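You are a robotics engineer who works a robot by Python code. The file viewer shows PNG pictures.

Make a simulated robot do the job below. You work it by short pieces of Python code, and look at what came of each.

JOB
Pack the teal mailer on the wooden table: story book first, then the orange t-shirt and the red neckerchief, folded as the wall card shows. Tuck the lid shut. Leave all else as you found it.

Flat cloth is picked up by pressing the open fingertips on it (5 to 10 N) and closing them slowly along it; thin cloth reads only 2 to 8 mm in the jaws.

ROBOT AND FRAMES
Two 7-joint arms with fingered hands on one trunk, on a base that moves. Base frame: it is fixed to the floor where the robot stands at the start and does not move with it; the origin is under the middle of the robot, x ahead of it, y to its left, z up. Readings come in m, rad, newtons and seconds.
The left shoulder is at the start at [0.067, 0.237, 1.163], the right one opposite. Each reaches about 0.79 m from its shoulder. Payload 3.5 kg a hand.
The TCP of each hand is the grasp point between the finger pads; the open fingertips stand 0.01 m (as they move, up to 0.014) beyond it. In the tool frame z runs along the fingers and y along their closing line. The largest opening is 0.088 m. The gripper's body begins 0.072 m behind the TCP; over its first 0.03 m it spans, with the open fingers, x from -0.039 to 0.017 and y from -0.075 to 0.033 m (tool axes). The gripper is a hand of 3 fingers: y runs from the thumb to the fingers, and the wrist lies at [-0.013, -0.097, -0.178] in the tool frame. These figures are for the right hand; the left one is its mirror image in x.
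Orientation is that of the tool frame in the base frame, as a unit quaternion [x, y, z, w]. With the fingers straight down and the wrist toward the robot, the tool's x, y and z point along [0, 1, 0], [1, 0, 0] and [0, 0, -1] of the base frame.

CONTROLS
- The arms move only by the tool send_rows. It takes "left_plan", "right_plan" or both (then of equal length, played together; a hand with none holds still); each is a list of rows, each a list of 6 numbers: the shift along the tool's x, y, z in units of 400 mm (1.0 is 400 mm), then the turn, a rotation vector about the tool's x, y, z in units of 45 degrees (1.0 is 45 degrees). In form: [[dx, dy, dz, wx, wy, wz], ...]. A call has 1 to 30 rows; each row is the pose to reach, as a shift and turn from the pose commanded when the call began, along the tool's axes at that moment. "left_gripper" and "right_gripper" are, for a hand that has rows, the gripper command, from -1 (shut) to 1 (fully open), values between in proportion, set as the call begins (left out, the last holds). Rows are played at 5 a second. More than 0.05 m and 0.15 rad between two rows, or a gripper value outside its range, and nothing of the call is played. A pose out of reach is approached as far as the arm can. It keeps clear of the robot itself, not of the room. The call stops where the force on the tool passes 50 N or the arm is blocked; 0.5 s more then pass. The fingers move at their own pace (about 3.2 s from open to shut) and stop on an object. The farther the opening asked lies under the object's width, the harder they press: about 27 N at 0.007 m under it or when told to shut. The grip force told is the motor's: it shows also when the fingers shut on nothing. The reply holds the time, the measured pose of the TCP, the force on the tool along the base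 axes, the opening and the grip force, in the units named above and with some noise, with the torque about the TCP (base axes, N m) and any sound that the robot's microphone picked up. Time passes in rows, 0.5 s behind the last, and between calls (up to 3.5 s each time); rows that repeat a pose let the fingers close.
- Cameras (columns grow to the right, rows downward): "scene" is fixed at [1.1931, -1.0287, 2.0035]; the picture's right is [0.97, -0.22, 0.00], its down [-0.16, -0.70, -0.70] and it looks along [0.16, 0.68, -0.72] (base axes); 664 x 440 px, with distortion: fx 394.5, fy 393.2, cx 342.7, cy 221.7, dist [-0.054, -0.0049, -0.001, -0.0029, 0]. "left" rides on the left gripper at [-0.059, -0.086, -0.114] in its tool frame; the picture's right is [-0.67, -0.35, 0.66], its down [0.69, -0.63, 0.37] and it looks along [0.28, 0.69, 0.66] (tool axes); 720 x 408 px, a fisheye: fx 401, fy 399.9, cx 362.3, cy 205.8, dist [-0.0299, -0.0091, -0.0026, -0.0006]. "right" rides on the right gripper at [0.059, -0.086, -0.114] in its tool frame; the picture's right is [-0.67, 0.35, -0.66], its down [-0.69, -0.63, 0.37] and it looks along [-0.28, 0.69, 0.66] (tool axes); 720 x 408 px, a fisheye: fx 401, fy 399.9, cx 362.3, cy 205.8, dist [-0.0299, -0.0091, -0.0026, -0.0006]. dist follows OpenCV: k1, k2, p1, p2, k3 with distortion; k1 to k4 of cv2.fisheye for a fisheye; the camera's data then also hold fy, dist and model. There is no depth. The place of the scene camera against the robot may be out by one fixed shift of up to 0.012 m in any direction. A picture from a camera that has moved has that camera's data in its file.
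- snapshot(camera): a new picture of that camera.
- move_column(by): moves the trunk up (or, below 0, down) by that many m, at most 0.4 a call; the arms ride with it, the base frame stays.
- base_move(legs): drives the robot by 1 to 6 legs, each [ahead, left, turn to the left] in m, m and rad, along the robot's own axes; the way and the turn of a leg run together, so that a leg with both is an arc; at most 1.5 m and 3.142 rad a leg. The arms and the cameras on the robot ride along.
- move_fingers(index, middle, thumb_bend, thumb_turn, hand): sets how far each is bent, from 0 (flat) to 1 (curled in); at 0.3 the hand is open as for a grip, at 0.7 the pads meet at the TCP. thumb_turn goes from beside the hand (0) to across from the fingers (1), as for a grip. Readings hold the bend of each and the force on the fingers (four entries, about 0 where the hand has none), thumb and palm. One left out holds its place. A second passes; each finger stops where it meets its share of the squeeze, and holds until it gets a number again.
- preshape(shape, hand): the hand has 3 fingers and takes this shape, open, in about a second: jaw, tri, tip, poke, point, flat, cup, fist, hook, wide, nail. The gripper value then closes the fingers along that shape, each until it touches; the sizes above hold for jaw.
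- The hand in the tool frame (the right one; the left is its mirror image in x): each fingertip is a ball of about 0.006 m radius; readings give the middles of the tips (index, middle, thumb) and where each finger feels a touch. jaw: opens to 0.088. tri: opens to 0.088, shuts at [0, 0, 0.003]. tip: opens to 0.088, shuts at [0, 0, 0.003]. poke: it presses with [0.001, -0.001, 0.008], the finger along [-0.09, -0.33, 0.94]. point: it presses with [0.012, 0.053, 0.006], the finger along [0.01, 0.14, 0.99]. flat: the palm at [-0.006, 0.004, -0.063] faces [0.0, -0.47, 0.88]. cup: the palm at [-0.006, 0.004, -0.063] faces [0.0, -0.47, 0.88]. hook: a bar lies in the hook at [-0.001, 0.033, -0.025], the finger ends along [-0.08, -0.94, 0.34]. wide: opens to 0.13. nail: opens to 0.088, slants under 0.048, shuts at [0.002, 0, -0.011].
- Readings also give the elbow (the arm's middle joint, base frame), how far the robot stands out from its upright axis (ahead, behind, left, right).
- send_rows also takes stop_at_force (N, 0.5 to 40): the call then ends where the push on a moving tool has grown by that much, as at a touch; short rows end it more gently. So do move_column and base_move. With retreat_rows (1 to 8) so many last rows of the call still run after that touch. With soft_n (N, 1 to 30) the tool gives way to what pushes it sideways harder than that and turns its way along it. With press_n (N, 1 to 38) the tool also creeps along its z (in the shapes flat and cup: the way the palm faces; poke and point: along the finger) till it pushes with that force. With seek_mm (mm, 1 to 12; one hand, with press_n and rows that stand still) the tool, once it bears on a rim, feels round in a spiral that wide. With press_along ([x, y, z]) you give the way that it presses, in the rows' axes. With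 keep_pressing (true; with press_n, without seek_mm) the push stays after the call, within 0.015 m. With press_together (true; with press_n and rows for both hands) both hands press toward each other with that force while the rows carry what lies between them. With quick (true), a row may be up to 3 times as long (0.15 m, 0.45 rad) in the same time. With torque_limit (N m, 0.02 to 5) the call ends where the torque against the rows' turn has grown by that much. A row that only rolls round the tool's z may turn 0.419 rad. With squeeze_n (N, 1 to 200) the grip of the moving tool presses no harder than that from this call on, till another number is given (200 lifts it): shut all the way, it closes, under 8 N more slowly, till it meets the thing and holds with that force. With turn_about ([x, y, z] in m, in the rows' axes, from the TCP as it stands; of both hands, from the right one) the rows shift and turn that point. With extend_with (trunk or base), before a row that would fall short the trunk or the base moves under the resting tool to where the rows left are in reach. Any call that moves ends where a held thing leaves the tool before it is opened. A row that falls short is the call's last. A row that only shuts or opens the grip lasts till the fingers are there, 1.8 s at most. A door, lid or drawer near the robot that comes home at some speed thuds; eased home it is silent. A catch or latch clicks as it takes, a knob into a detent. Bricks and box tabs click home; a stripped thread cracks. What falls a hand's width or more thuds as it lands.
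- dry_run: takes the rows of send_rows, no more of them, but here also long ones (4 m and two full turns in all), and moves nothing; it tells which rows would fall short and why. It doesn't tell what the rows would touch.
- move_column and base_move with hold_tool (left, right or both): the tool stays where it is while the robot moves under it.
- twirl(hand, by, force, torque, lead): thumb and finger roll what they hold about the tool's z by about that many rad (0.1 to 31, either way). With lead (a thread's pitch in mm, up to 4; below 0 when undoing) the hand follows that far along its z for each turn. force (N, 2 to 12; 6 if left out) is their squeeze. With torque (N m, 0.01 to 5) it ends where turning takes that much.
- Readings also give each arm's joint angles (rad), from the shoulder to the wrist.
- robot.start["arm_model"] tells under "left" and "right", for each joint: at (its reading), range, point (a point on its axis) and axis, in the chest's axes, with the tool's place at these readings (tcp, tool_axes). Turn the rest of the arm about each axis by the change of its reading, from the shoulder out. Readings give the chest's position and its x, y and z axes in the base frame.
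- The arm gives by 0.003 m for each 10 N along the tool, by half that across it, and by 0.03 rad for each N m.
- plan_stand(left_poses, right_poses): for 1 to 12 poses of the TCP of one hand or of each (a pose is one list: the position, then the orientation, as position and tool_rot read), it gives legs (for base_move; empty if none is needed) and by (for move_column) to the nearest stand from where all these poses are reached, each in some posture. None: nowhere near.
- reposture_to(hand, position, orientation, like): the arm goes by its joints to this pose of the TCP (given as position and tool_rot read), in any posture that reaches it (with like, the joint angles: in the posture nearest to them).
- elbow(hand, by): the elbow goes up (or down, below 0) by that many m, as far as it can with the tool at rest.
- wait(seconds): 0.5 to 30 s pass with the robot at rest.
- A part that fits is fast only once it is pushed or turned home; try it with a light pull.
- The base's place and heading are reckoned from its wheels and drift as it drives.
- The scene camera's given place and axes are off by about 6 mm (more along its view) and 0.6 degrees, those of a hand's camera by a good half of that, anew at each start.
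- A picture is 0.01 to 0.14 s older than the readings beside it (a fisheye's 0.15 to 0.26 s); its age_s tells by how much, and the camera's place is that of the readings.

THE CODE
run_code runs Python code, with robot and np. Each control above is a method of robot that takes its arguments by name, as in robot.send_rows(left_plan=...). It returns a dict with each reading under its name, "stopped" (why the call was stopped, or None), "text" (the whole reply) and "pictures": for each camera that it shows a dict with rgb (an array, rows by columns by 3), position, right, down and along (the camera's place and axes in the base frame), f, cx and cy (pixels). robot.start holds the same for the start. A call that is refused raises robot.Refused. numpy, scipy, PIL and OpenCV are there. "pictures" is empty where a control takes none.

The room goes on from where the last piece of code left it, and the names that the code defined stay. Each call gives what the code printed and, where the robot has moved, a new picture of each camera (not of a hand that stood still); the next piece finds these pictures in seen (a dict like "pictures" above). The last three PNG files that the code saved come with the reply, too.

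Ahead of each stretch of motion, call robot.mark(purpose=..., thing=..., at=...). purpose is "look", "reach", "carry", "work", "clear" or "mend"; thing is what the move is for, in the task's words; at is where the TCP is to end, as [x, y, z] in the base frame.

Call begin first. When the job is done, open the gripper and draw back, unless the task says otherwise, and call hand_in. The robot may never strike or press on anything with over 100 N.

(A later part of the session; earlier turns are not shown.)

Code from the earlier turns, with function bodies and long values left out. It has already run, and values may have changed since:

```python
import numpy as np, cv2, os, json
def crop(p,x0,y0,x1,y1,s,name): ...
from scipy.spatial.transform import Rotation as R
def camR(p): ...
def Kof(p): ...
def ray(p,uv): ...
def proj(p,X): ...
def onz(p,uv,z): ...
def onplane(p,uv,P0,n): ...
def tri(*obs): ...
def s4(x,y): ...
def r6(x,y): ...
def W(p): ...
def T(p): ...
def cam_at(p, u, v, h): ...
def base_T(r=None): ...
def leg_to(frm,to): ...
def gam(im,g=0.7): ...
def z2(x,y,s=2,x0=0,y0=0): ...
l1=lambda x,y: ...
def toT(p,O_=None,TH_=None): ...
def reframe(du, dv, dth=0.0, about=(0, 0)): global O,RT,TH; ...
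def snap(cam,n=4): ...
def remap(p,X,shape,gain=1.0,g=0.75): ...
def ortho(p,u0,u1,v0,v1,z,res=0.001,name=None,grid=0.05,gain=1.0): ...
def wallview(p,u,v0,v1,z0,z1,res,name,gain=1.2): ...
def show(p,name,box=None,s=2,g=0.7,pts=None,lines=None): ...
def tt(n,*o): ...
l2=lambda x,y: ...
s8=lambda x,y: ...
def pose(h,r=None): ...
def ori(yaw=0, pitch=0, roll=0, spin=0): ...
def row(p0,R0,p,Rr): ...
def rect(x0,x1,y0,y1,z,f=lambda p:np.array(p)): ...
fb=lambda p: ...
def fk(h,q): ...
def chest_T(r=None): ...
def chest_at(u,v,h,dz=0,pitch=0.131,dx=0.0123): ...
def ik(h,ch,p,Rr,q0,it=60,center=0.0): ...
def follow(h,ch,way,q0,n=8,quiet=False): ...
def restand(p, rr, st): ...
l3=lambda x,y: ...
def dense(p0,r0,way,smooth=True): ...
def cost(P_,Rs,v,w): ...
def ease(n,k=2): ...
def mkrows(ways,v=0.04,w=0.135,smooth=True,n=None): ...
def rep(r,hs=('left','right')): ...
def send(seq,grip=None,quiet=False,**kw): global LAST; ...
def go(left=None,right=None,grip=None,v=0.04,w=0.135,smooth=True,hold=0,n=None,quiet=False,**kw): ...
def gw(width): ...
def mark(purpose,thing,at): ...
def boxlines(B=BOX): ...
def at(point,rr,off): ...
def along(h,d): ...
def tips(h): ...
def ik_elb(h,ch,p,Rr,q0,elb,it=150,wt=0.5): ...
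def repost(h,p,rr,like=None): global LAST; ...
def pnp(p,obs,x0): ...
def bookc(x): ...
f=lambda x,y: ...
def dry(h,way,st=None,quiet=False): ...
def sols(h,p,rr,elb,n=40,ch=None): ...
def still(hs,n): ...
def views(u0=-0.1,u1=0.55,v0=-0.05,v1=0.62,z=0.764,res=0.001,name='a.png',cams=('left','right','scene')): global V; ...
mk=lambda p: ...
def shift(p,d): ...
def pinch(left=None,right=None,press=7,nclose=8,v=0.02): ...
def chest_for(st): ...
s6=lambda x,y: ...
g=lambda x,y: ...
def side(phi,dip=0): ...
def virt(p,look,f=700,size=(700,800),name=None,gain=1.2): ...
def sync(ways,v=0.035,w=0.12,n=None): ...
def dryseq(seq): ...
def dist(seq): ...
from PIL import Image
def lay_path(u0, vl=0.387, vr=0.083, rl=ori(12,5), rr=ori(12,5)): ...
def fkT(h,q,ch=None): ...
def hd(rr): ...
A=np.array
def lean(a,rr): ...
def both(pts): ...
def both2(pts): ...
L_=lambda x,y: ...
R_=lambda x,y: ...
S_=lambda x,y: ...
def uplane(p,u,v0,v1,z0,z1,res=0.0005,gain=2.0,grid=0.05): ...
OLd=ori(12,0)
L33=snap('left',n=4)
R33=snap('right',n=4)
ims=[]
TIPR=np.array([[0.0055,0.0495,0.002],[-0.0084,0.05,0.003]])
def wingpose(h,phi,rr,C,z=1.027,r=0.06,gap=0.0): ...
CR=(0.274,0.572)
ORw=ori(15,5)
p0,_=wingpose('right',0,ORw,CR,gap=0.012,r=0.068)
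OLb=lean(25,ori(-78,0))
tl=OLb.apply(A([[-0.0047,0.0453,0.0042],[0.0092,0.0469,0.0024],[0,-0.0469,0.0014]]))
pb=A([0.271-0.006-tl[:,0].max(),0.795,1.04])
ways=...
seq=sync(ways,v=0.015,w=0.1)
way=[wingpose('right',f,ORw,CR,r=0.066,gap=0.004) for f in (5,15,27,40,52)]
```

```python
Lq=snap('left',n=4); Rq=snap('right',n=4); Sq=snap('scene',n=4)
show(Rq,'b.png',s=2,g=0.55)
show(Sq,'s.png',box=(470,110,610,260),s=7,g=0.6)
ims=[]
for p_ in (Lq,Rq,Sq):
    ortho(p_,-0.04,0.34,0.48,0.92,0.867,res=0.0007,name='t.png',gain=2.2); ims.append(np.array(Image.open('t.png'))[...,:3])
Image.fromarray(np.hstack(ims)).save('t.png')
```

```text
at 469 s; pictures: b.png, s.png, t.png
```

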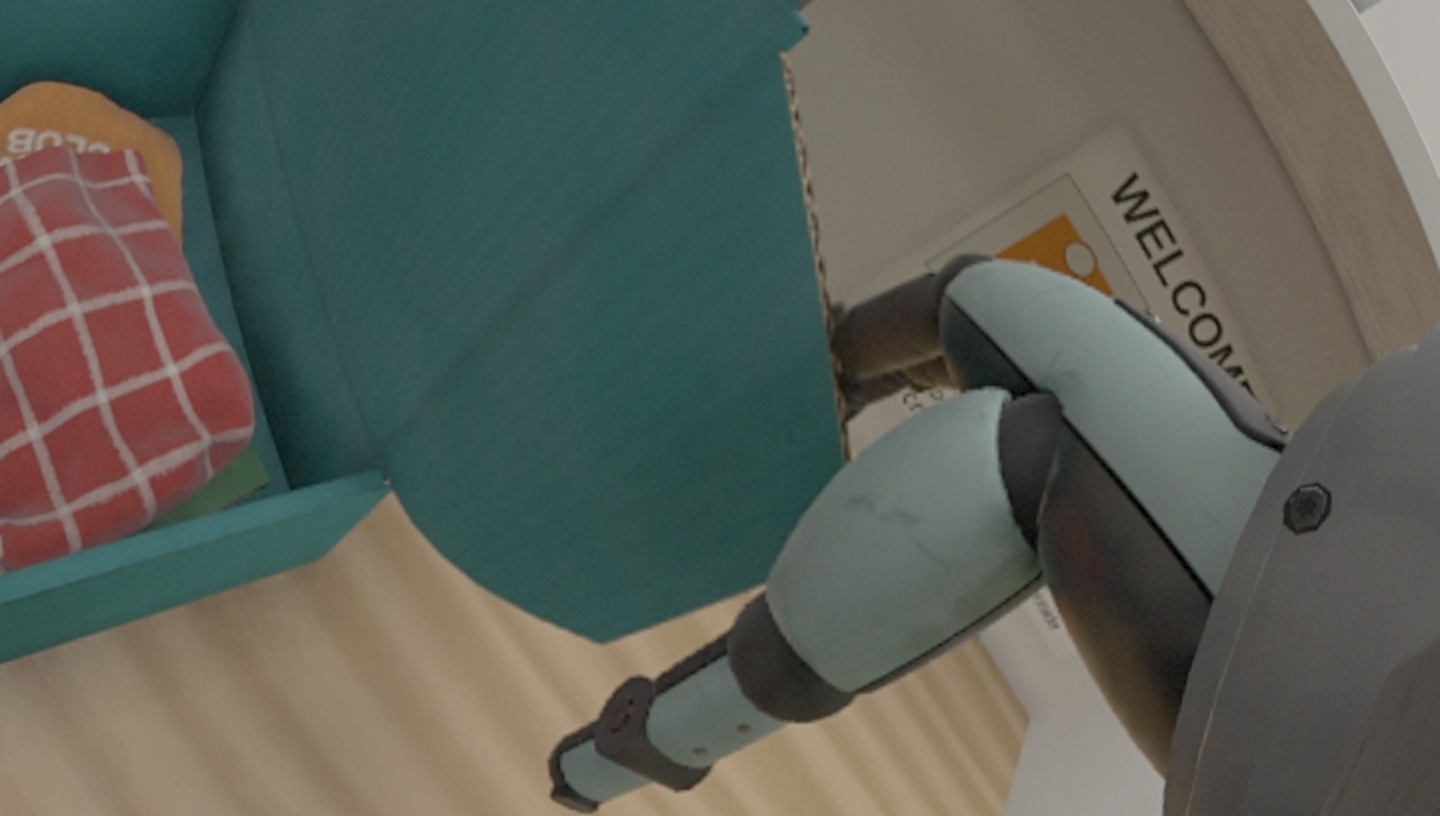

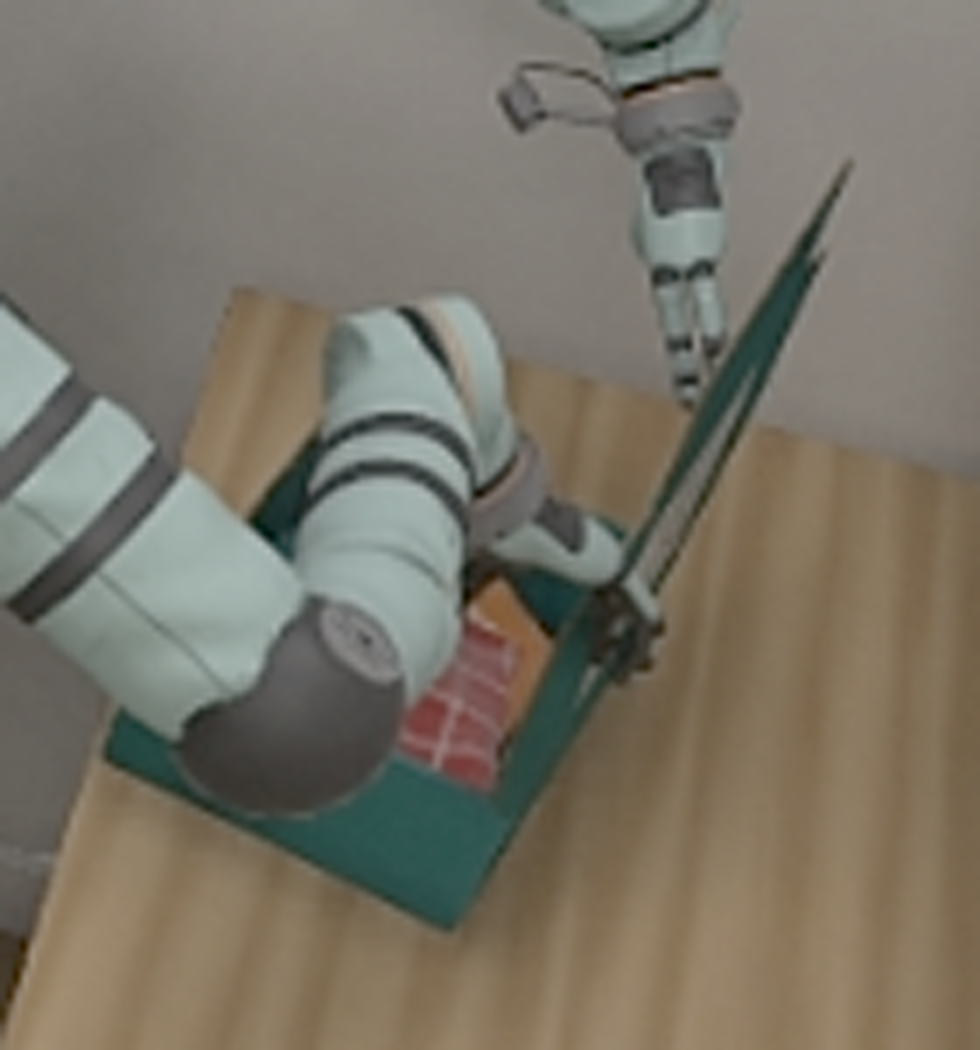

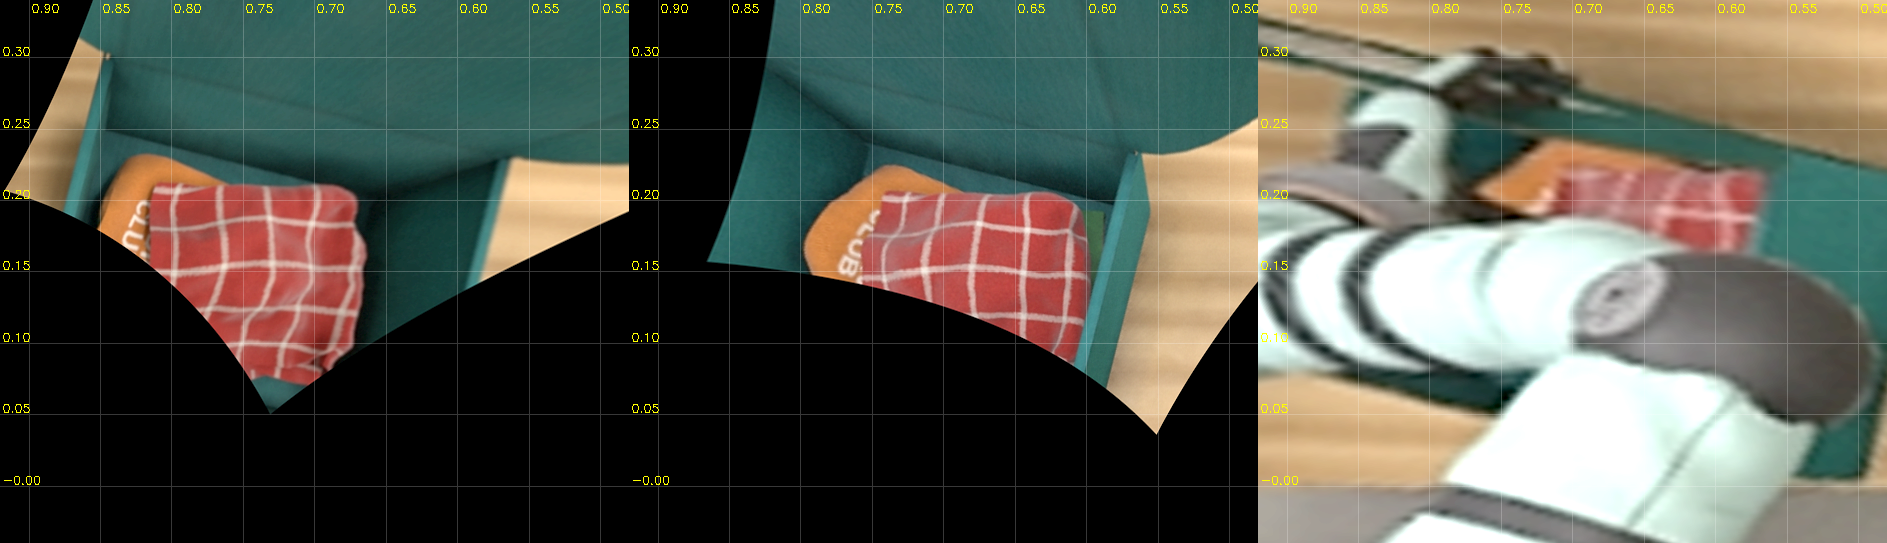

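```python
def handpts(h,open_=0.047):
    s=-1 if h=='left' else 1
    P=[('mid',(-0.009,open_,0.0025),0.006),('idx',(0.005,open_-0.0015,0.004),0.006),('thumb',(0,-open_,0.0015),0.006),
       ('midj',(-0.011,0.054,-0.032),0.008),('idxj',(0.007,0.054,-0.032),0.008),('midk',(-0.013,0.05,-0.065),0.011),('idxk',(0.009,0.05,-0.065),0.011),
       ('thj',(0,-0.047,-0.035),0.012),('ring',(-0.01,-0.055,-0.125),0.043),('wrist',(-0.013,-0.097,-0.178),0.05),('cam',(0.059,-0.086,-0.114),0.022)]
    for x in (-0.039,0.017):
        for y in (-0.075,0.033): P.append(('body',(x,y,-0.085),0.0))
    return [(n,A(p)*A([s,1,1]),r_) for n,p,r_ in P]
yawB=-13.9
Rb=R.from_euler('z',yawB,degrees=True); a_=Rb.apply([1,0,0]); b_=Rb.apply([0,1,0])
for o in [lean(25,ori(-78,35)),lean(20,ori(-62,35)),lean(12,ori(-55,45))]:
    P=handpts('left'); m=o.apply(P[0][1])
    print([(n,np.round((o.apply(p)-m)[0]+r_,3),np.round((o.apply(p)-m)[1]-r_,3),np.round((o.apply(p)-m)[2],3)) for n,p,r_ in P])
    print()
```

```text
[('mid', np.float64(0.006), np.float64(-0.006), np.float64(0.0)), ('idx', np.float64(-0.006), np.float64(-0.009), np.float64(-0.008)), ('thumb', np.float64(0.006), np.float64(0.068), np.float64(-0.059)), ('midj', np.float64(-0.007), np.float64(0.006), np.float64(0.029)), ('idxj', np.float64(-0.022), np.float64(0.002), np.float64(0.021)), ('midk', np.float64(-0.016), np.float64(0.025), np.float64(0.05)), ('idxk', np.float64(-0.036), np.float64(0.021), np.float64(0.041)), ('thj', np.float64(-0.005), np.float64(0.082), np.float64(-0.033)), ('ring', np.float64(-0.005), np.float64(0.11), np.float64(0.028)), ('wrist', np.float64(-0.016), np.float64(0.167), np.float64(0.041)), ('cam', np.float64(-0.079), np.float64(0.136), np.float64(-0.026)), ('body', np.float64(-0.002), np.float64(0.153), np.float64(0.001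)), ('body', np.float64(-0.012), np.float64(0.067), np.float64(0.065)), ('body', np.float64(-0.052), np.float64(0.141), np.float64(-0.022)), ('body', np.float64(-0.062), np.float64(0.055), np.float64(0.042))]

[('mid', np.float64(0.006), np.float64(-0.006), np.float64(0.0)), ('idx', np.float64(-0.005), np.float64(-0.012), np.float64(-0.006)), ('thumb', np.float64(-0.018), np.float64(0.058), np.float64(-0.065)), ('midj', np.float64(-0.008), np.float64(0.005), np.float64(0.029)), ('idxj', np.float64(-0.023), np.float64(-0.003), np.float64(0.023)), ('midk', np.float64(-0.021), np.float64(0.023), np.float64(0.049)), ('idxk', np.float64(-0.039), np.float64(0.013), np.float64(0.042)), ('thj', np.float64(-0.031), np.float64(0.071), np.float64(-0.04)), ('ring', np.float64(-0.041), np.float64(0.096), np.float64(0.018)), ('wrist', np.float64(-0.067), np.float64(0.147), np.float64(0.027)), ('cam', np.float64(-0.119), np.float64(0.101), np.float64(-0.031)), ('body', np.float64(-0.042), np.float64(0.147), np.float64(-0.013)), ('body', np.float64(-0.024), np.float64(0.069), np.float64(0.059)), ('body', np.float64(-0.088), np.float64(0.12), np.float64(-0.03)), ('body', np.float64(-0.071), np.float64(0.042), np.float64(0.042))]

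[('mid', np.float64(0.006), np.float64(-0.006), np.float64(0.0)), ('idx', np.float64(-0.005), np.float64(-0.014), np.float64(-0.004)), ('thumb', np.float64(-0.025), np.float64(0.044), np.float64(-0.074)), ('midj', np.float64(-0.007), np.float64(0.009), np.float64(0.027)), ('idxj', np.float64(-0.022), np.float64(-0.001), np.float64(0.024)), ('midk', np.float64(-0.022), np.float64(0.029), np.float64(0.044)), ('idxk', np.float64(-0.039), np.float64(0.016), np.float64(0.04)), ('thj', np.float64(-0.039), np.float64(0.059), np.float64(-0.052)), ('ring', np.float64(-0.051), np.float64(0.091), np.float64(-0.002)), ('wrist', np.float64(-0.081), np.float64(0.14), np.float64(-0.001)), ('cam', np.float64(-0.129), np.float64(0.084), np.float64(-0.044)), ('body', np.float64(-0.054), np.float64(0.139), np.float64(-0.036)), ('body', np.float64(-0.027), np.float64(0.076), np.float64(0.047)), ('body', np.float64(-0.099), np.float64(0.106), np.float64(-0.046)), ('body', np.float64(-0.072), np.float64(0.044), np.float64(0.038))]
at 469 s; pictures: none, as the robot has not moved
```

```python
def boxdirs(yaw):
    Rb=R.from_euler('z',yaw,degrees=True); return Rb,Rb.apply([1,0,0]),Rb.apply([0,1,0])
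def wingpose2(h,phi,rr,C,yaw,z=1.027,r=0.078,gap=0.0):
    s=1 if h=='right' else -1
    Rb,a,b=boxdirs(yaw); f=np.radians(phi)
    e=-np.sin(f)*a-s*np.cos(f)*b; n=np.cos(f)*a-s*np.sin(f)*b
    T_=rr.apply(TIPR*A([s,1,1])); i=np.argmin(T_@n)
    tip=A([C[0],C[1],z])+r*e+(0.011+gap)*n
    p=tip-T_[0] if True else tip-T_[i]
    p=p+n*max(0,(T_[0]-T_[1])@n)
    return (p,rr)
CR=(0.2335,0.574)
Rb,a_,b_=boxdirs(yawB)
OLm=Rb*lean(22,ori(-70,32))
midL=A([0.0092,0.0469,0.0024])
pm=A([CR[0],CR[1],1.025])+0.017*b_-0.008*a_-OLm.apply(midL)
pl,ol=pose('left')
ORw2=ori(8,5)
pr0,_=wingpose2('right',0,ORw2,CR,yawB,gap=0.003)
print(pm,pr0,pose('right')[0])
ways={'left':[(pl-0.012*a_-0.02*b_,Rb*lean(24,ori(-66,5))),(pm-0.014*a_+0.05*b_,Rb*lean(22,ori(-69,24))),(pm-0.008*a_+0.008*b_,OLm),(pm,OLm)],
      'right':[(pose('right')[0]+0.005*a_,ori(14,5)),(pr0+0.003*a_+0.008*b_,ori(10,5)),(pr0+0.002*a_,ORw2),(pr0,ORw2)]}
seq=sync(ways,v=0.018,w=0.1)
if dryseq(seq) is True:
    mark('mend','mailer right wing',pm)
    r=send(seq)
    print(tips('right'),tips('left'))
```

```text
[0.2262 0.6298 0.9953] [0.1801 0.4826 1.0247] [0.1849 0.5051 1.0253]
['every row is in reach']
left p [0.2272 0.6299 0.9951] z [ 0.36 -0.6  -0.72] F [-2.5  3.   0.5] w 0.0795 g 0.1 ff [0.0, 1.1, 0.0, 0.0, 0.0, 0.0] elb [-0.09  0.89  1.12] q [ 0.43  0.63 -0.48  1.31  2.45 -1.19 -1.6 ]
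right p [0.1803 0.4825 1.024 ] z [ 0.09  0.01 -1.  ] F [2.3 1.  0.5] w 0.0819 g 0.0 ff [0.7, 0.1, 0.0, 0.0, 0.1, 0.0] elb [0.05 0.17 1.23] q [ 1.07  0.55 -1.35  1.93  0.92 -1.72  2.04]
[[0.2292 0.4939 1.0269]
 [0.2311 0.4816 1.025 ]
 [0.131  0.4756 1.0184]] [[0.2179 0.5913 1.0188]
 [0.2309 0.5928 1.0239]
 [0.2335 0.6661 0.9657]]
at 475 s; pictures: scene, right, left
```

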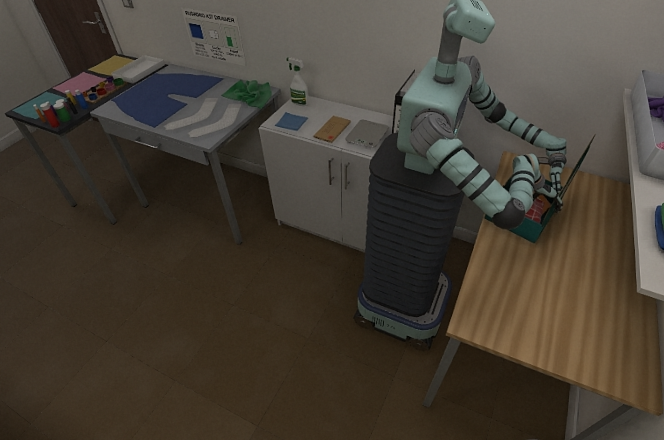

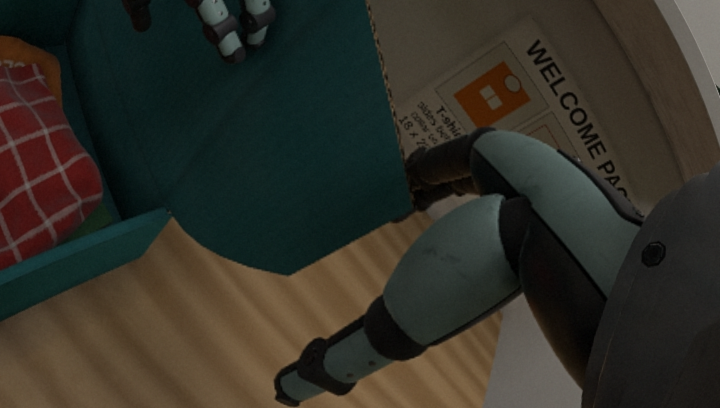

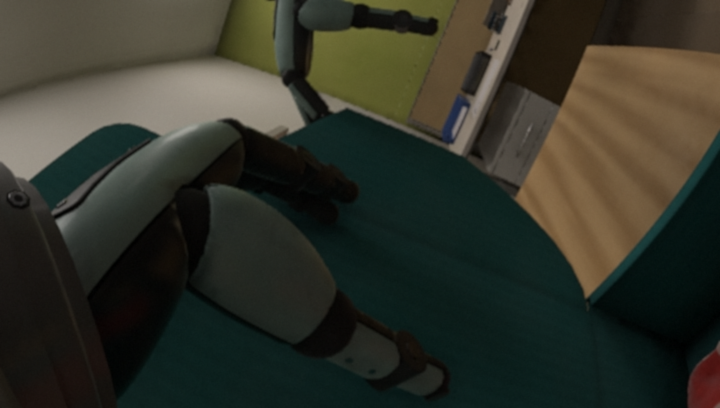

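```python
def boxmeas(cams=('left','right','scene'),z=0.867,name='t.png',u0=-0.04,u1=0.36,v0=0.46,v1=0.96,res=0.0008,n=2):
    ims=[]
    for c in cams:
        V[c]=snap(c,n=n)
        ortho(V[c],u0,u1,v0,v1,z,res=res,name=name,gain=2.2); ims.append(np.array(Image.open(name))[...,:3])
    Image.fromarray(np.hstack(ims)).save(name)
way=[wingpose2('right',f,ORw2,CR,yawB) for f in (10,20,30)]
if dry('right',way):
    mark('work','mailer right wing',way[-1][0])
    r=go(right=way,v=0.008,hold=1)
    print(r['left_finger forces'],r['right_finger forces'],r.get('sound'))
    boxmeas()
    show(V['left'],'a.png',s=2,g=0.6)
```

```text
['every row is in reach']
right p [0.1387 0.4977 1.0243] z [ 0.09  0.01 -1.  ] F [ 3.6 -1.2  1.2] w 0.0858 g 0.1 ff [2.0, 0.0, 0.0, 0.0, 0.1, 0.0] elb [0.04 0.18 1.21] q [ 1.02  0.48 -1.36  2.02  0.94 -1.92  2.19]
[0.1, 2.6, 0.1, 0.1, 0.1, 0.1] [2.0, 0.0, 0.0, 0.0, 0.1, 0.0] None
at 479 s; pictures: scene, right, t.png, a.png
```

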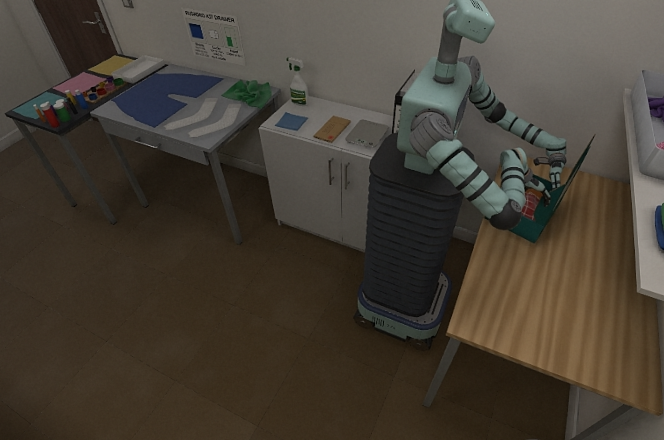

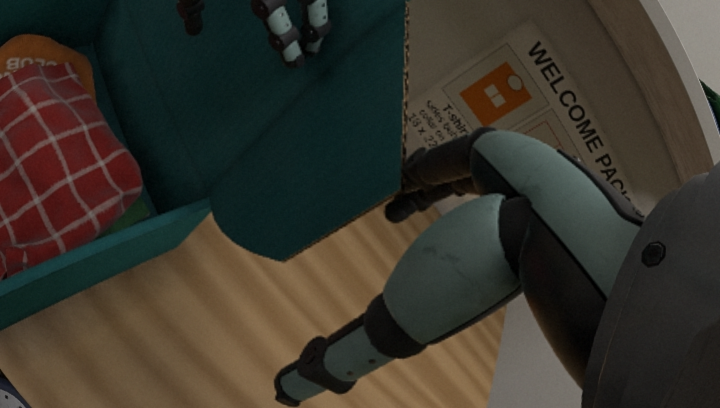

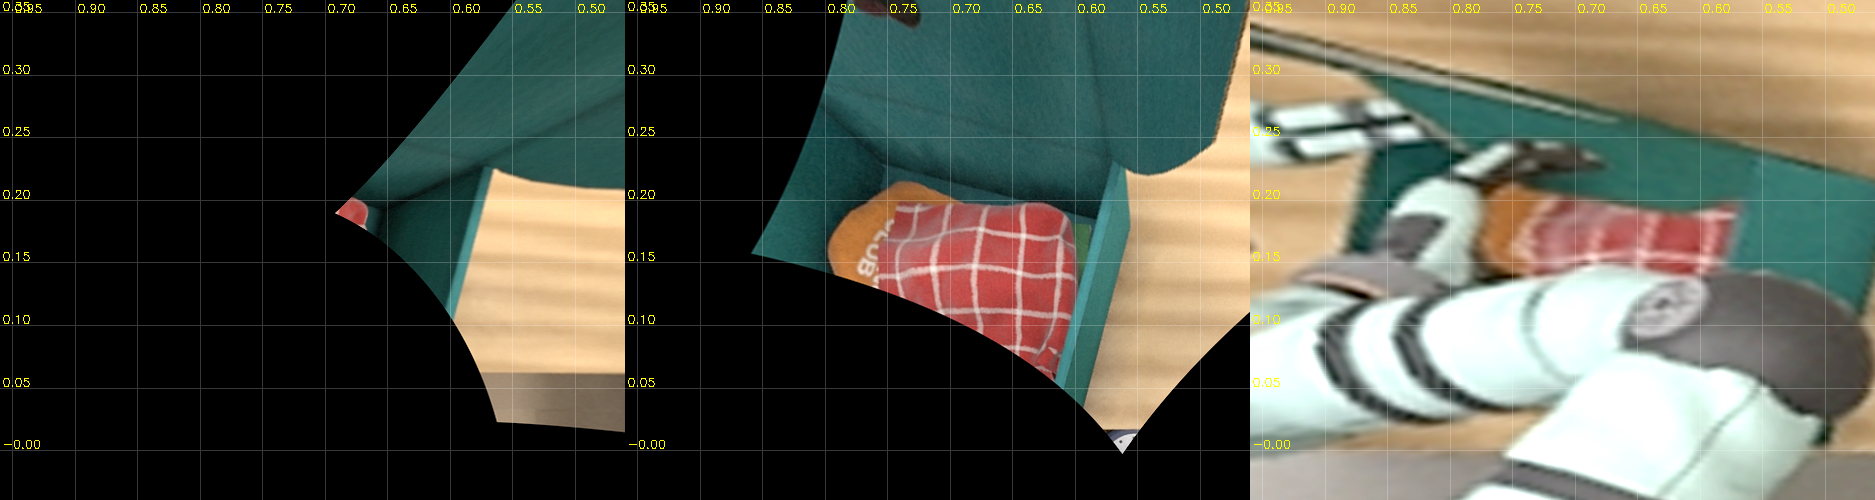

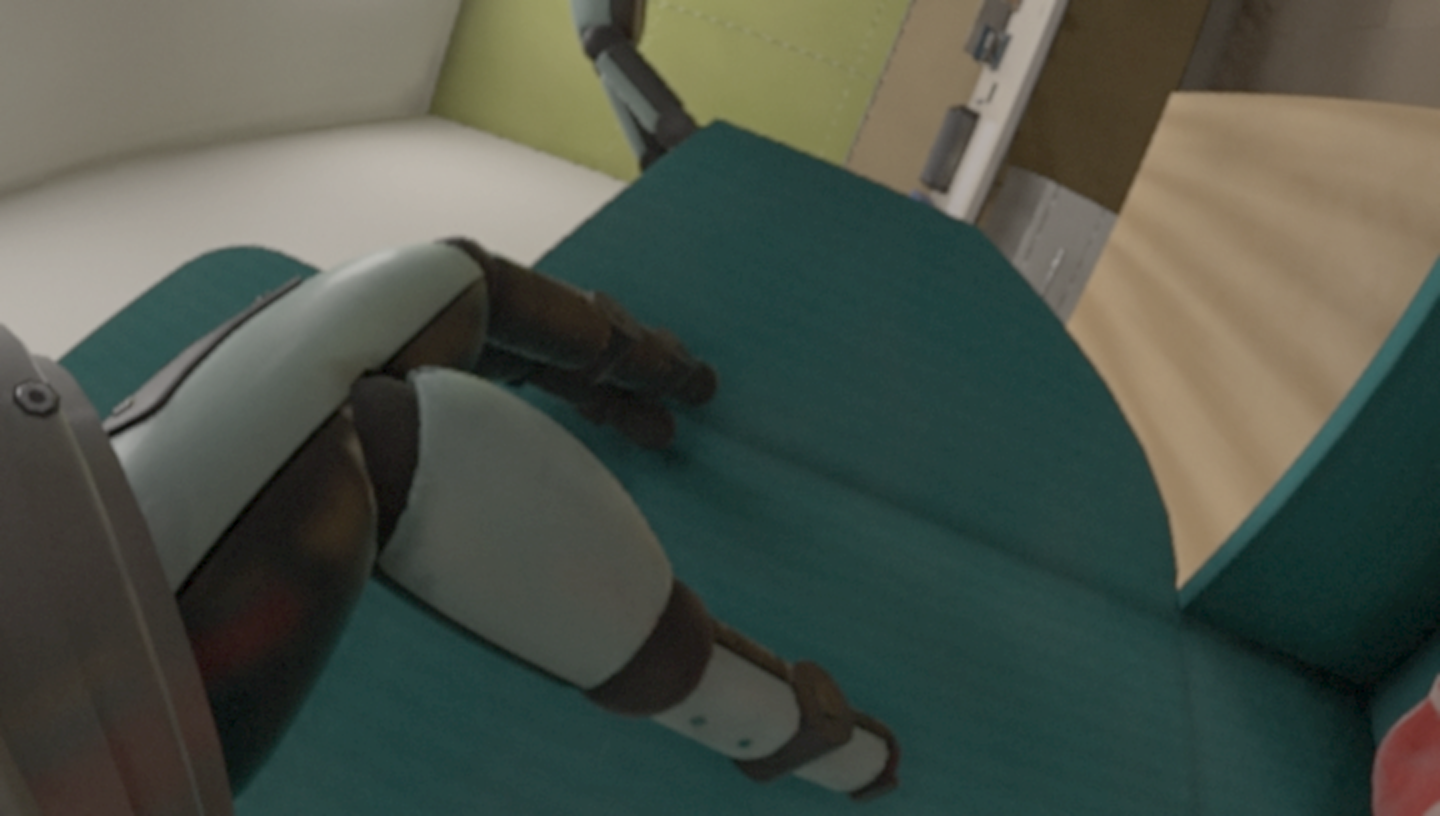

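```python
yawB=-14.5
way=[wingpose2('right',f,ori(hh,5),CR,yawB,r=rr_) for f,rr_,hh in ((40,0.073,8),(52,0.069,7),(64,0.067,6),(76,0.067,5))]
if dry('right',way):
    mark('work','mailer right wing',way[-1][0])
    r=go(right=way,v=0.009,hold=1)
    print(r['left_finger forces'],r['right_finger forces'],r.get('sound'))
    boxmeas()
    show(V['left'],'a.png',s=2,g=0.6)
```

```text
['every row is in reach']
right p [0.1175 0.5545 1.025 ] z [ 0.09  0.01 -1.  ] F [ 1.6 -3.   0.7] w 0.0858 g 0.1 ff [1.8, 0.0, 0.1, 0.0, 0.1, 0.0] elb [0.04 0.25 1.19] q [ 1.03  0.26 -1.36  1.9   1.01 -2.1   2.34]
[0.0, 1.8, 0.1, 0.0, 0.0, 0.0] [1.8, 0.0, 0.1, 0.0, 0.1, 0.0] None
at 482 s; pictures: scene, right, t.png, a.png
```

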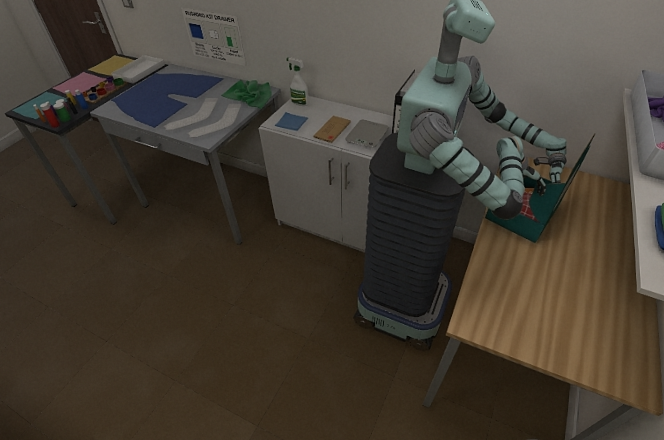

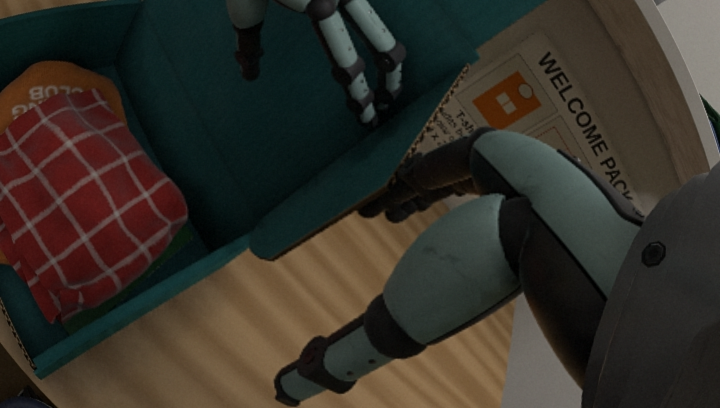

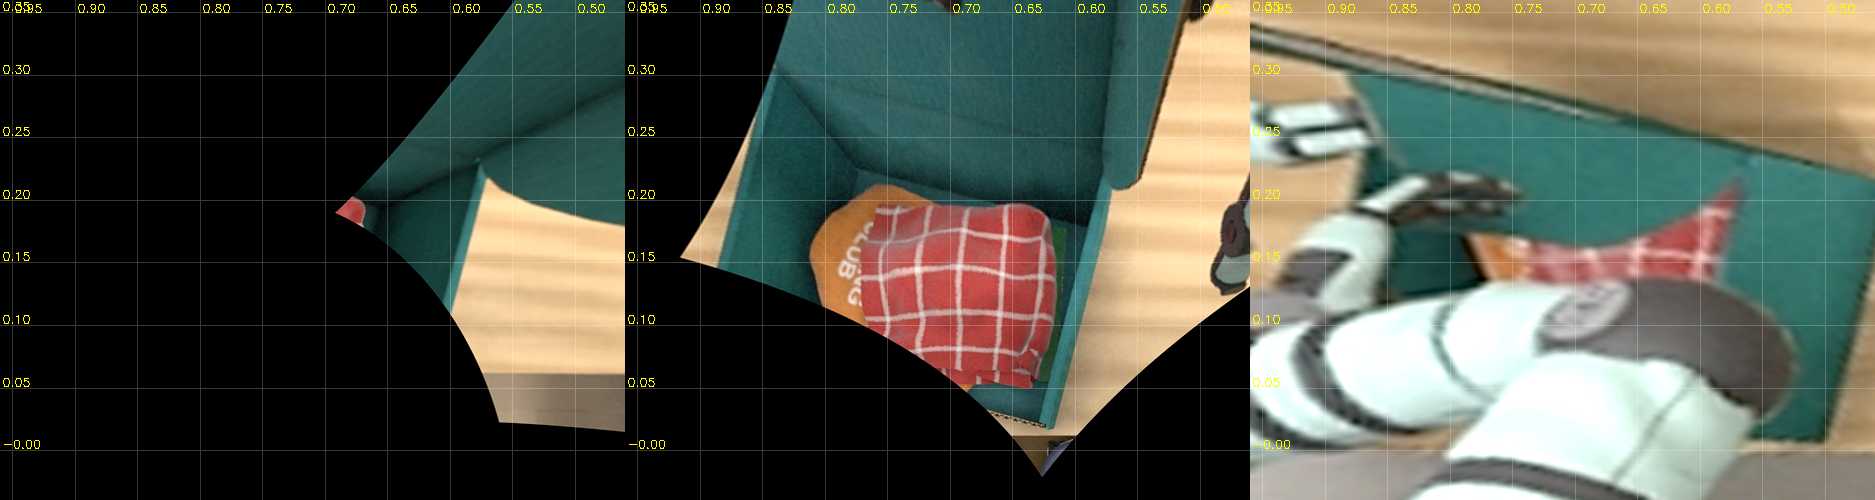

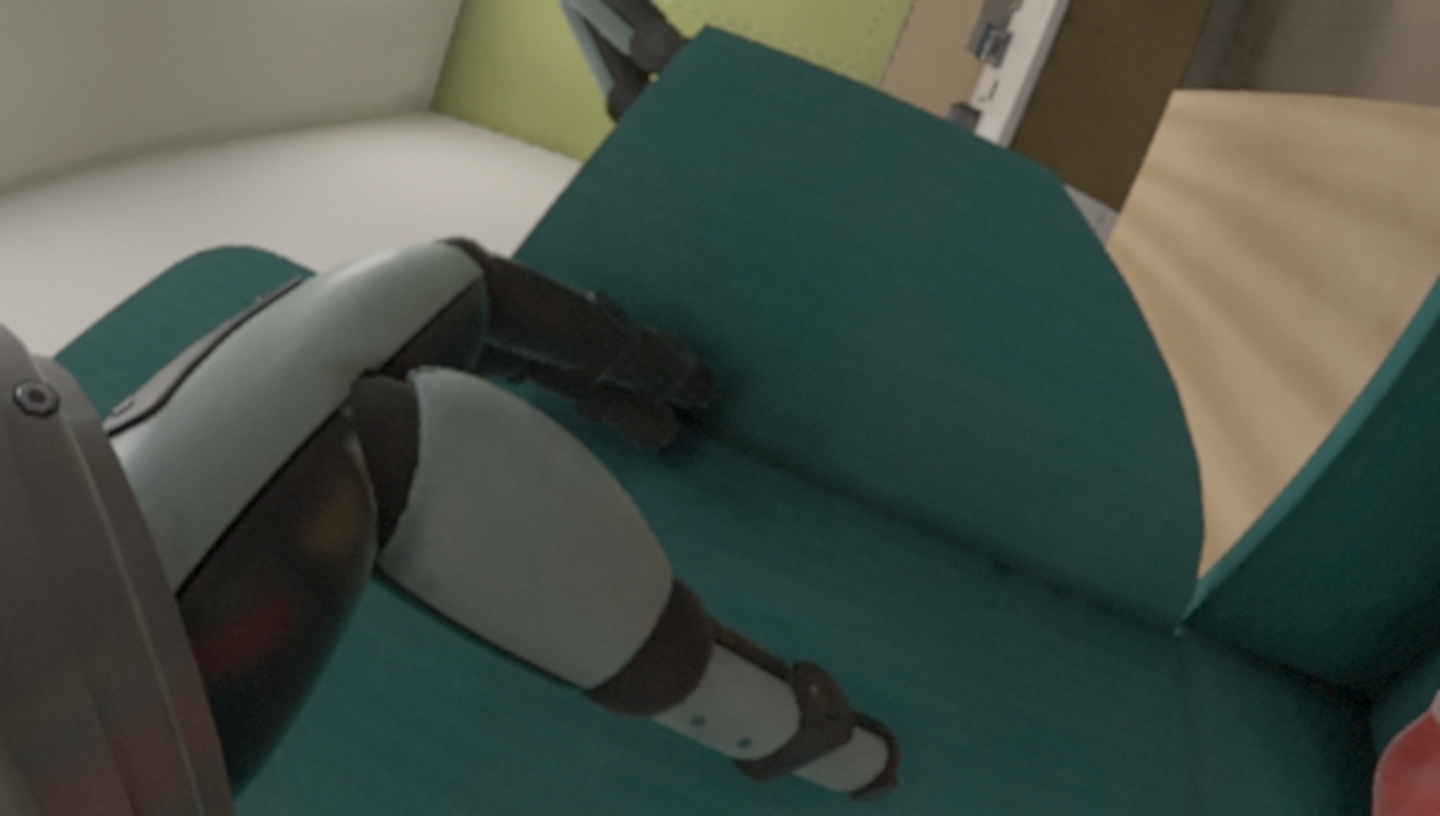

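```python
CR=(0.231,0.577)
Rb,a_,b_=boxdirs(yawB)
pl,ol=pose('left')
wr=[wingpose2('right',f,ori(hh,5),CR,yawB,r=rr_) for f,rr_,hh in ((88,0.068,6),(100,0.07,8),(113,0.07,11),(126,0.07,14))]
wl=[(pl-0.001*a_,ol),(pl-0.006*a_+0.008*b_,ol),(pl-0.008*a_+0.02*b_,ol),(pl-0.008*a_+0.035*b_,ol)]
seq=sync({'left':wl,'right':wr},v=0.009)
if dryseq(seq) is True:
    mark('work','mailer right wing',wr[-1][0])
    r=send(seq)
    print(r['left_finger forces'],r['right_finger forces'],r.get('sound'))
    boxmeas()
    show(V['right'],'a.png',s=2,g=0.6)
```

```text
['every row is in reach']
left p [0.2285 0.6658 0.9951] z [ 0.36 -0.59 -0.72] F [-2.3 -0.3  2.4] w 0.0795 g 0.1 ff [0.0, 0.0, 0.0, 0.1, 0.0, 0.1] elb [-0.09  0.9   1.13] q [ 0.42  0.68 -0.46  1.26  2.54 -1.28 -1.62]
right p [0.1311 0.6061 1.0247] z [ 0.08  0.02 -1.  ] F [-1.4 -1.7 -0.5] w 0.0849 g 0.1 ff [1.6, 0.0, 0.0, 0.0, 0.0, 0.1] elb [0.05 0.28 1.21] q [ 1.13  0.18 -1.39  1.74  0.95 -1.84  2.11]
[0.0, 0.0, 0.0, 0.1, 0.0, 0.1] [1.6, 0.0, 0.0, 0.0, 0.0, 0.1] None
at 484 s; pictures: scene, right, left, t.png, a.png
```

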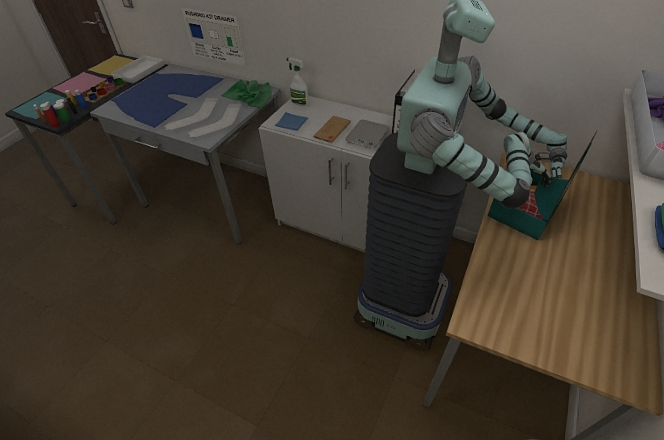

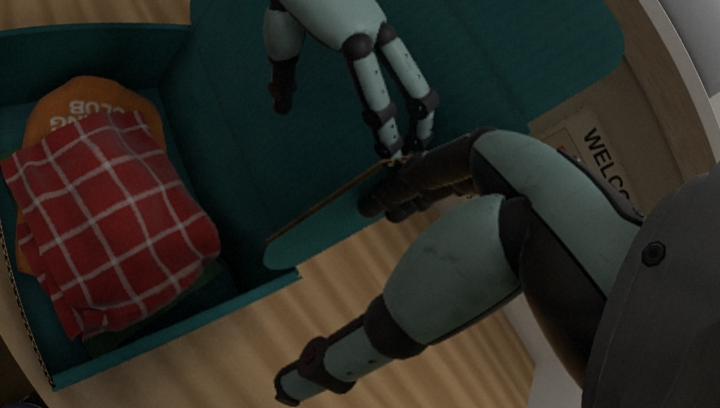

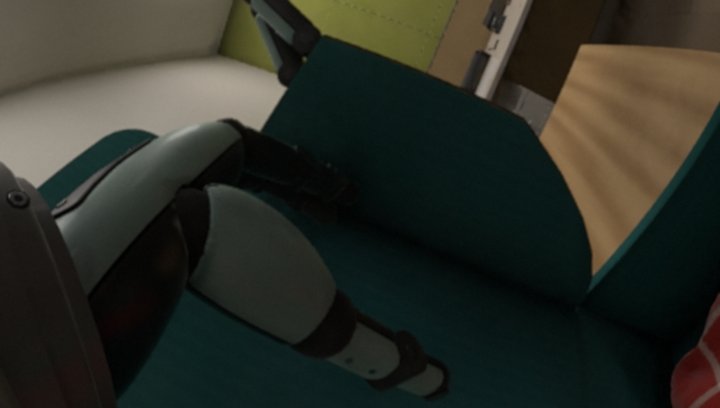

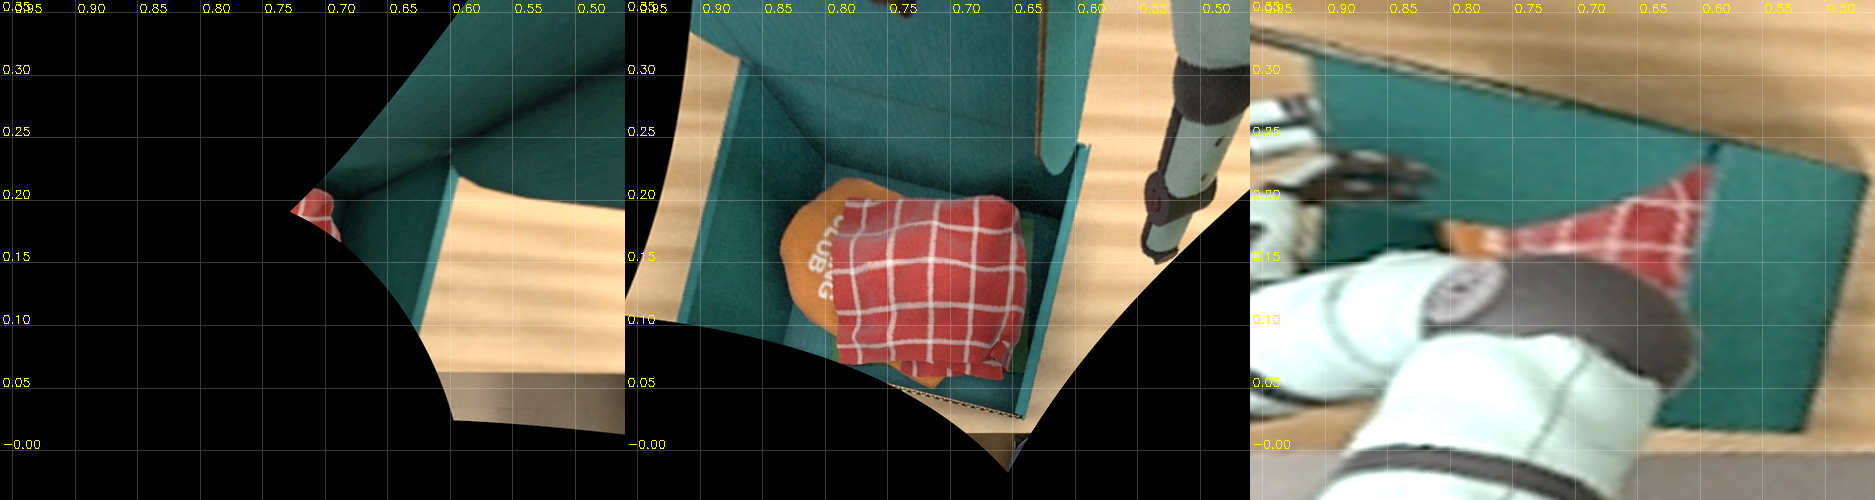

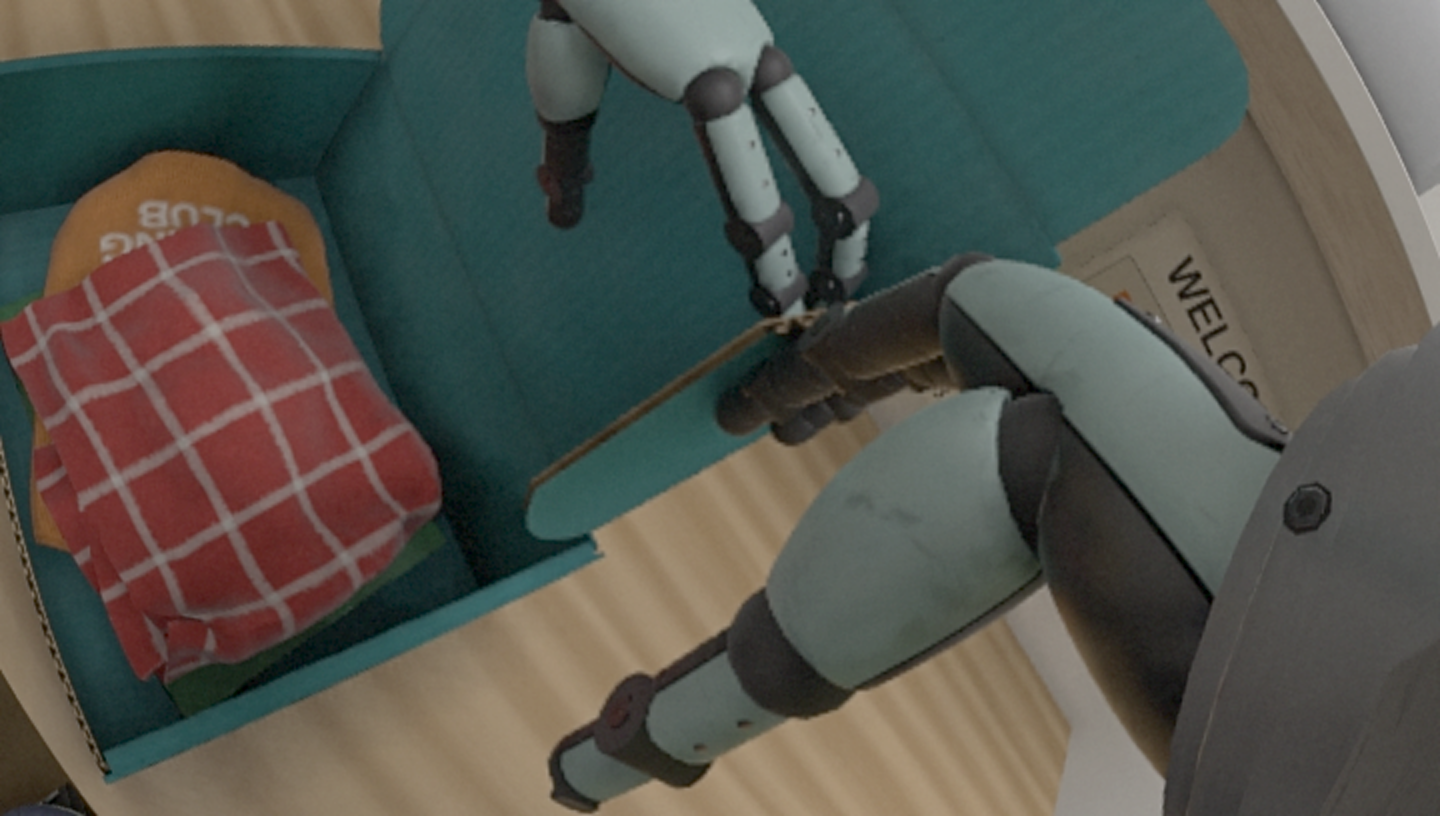

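```python
Rq=V['right']; Lq=V['left']
Rr_=lambda x,y:(Rq,(x/2-0.25,y/2-0.25))
tt('wing mid corner',Rr_(531,488),(Lq,(527,122)))
tt('wing top corner',Rr_(765,321),(Lq,(323,36)))
print(onz(*Rr_(597,548),0.867),onz(*Rr_(105,778),0.867),onz(*Rr_(380,52),0.867),tips('right'))
pr,orr=pose('right')
r=go(right=[(pr+A([-0.003,-0.014,0]),orr)],n=2,hold=1); print(r['right_finger forces'])
```

```text
wing mid corner [0.1559 0.6334 0.963 ] [[-3.1, 1.8], [-4.1, 1.9]]
wing top corner [0.1545 0.6347 1.0524] [[-0.7, 0.9], [-1.1, 0.2]]
[[0.2438 0.5919 0.867 ]] [[0.0249 0.6424 0.867 ]] [[0.311  0.8664 0.867 ]] [[0.169  0.6203 1.0245]
 [0.1817 0.6102 1.0255]
 [0.0827 0.5943 1.0193]]
right p [0.1286 0.592  1.0245] z [ 0.08  0.02 -1.  ] F [-1.1  0.4  0.8] w 0.0843 g 0.0 ff [1.2, 0.0, 0.1, 0.1, 0.0, 0.0] elb [0.05 0.27 1.21] q [ 1.11  0.22 -1.39  1.79  0.95 -1.86  2.12]
[1.2, 0.0, 0.1, 0.1, 0.0, 0.0]
at 485 s; pictures: scene, right
```

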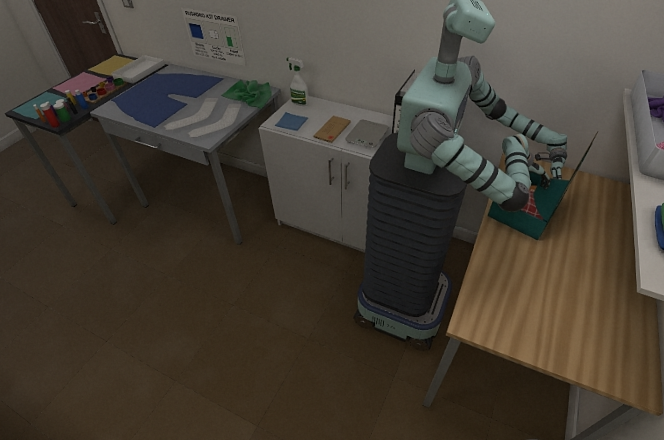

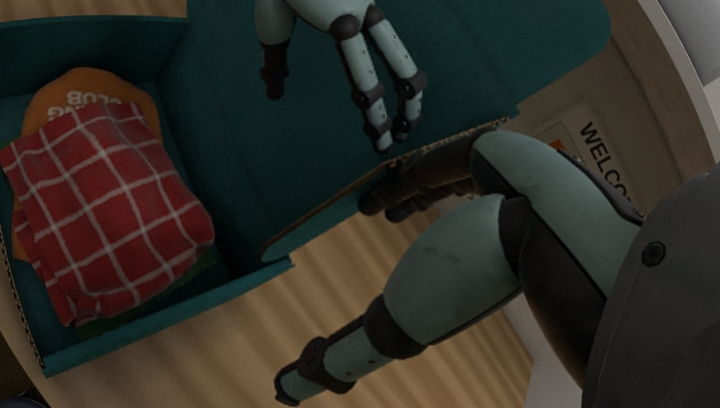

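```python
yawB=-13.3; Rb,a_,b_=boxdirs(yawB)
CR=A([0.247,0.597,0]); CL=CR+0.271*b_; print(CL)
midR=A([-0.0084,0.05,0.003]); idxR=A([0.0055,0.0495,0.0016])
OLw=ori(-22,5)
pL0,_=wingpose2('left',-5,OLw,CL,yawB,r=0.076,gap=0.008); print(pL0)
import itertools
for dz in (0,0.08):
  for hd_,pt in ((55,45),(50,58)):
    for d in (0.04,0.07,0.10):
        o=lean(0,ori(hd_,pt))
        T_=o.apply(A([midR,idxR])); i=np.argmax(T_@a_)
        tip=CL-d*b_-0.009*a_+A([0,0,1.065])
        p=tip-T_[i]; Z=A([0,0,dz])
        ok=dry({'right':[(A([0.12,0.58,1.10])+Z,ori(30,20)),(p+Z,o)],'left':[(A([0.22,0.85,1.10])+Z,ori(-50,10)),(pL0+Z,OLw)]},None,quiet=True)
        print(dz,hd_,pt,d,np.round(p,3),ok)
```

```text
[0.3093 0.8607 0.    ]
[0.3074 0.9506 1.0247]
["right hand would fall short: row 2 (row 2: the arm would meet the robot's body; short by 0.016 m and 0.035 rad; the last pose is in reach with the trunk moved by -0.1 m; with extend_with the robot looks for a place from which the rows are in reach)"]
0 55 45 0.04 [0.263 0.798 1.032] False
0 55 45 0.07 [0.256 0.769 1.032] True
0 55 45 0.1 [0.249 0.74  1.032] True
['right hand would fall short: row 2 (row 2: the arm is stretched; short by 0.034 m and 0.087 rad; the last pose is in reach with the trunk moved by -0.15 m; with extend_with the robot looks for a place from which the rows are in reach)']
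0 50 58 0.04 [0.266 0.807 1.024] False
['right hand would fall short: row 2 (row 2: the arm is stretched; short by 0.011 m and 0.035 rad; the last pose is in reach with the trunk moved by -0.1 m; with extend_with the robot looks for a place from which the rows are in reach)']
0 50 58 0.07 [0.259 0.778 1.024] False
0 50 58 0.1 [0.252 0.749 1.024] True
0.08 55 45 0.04 [0.263 0.798 1.032] True
0.08 55 45 0.07 [0.256 0.769 1.032] True
0.08 55 45 0.1 [0.249 0.74  1.032] True
0.08 50 58 0.04 [0.266 0.807 1.024] True
0.08 50 58 0.07 [0.259 0.778 1.024] True
0.08 50 58 0.1 [0.252 0.749 1.024] True
at 485 s; pictures: scene
```

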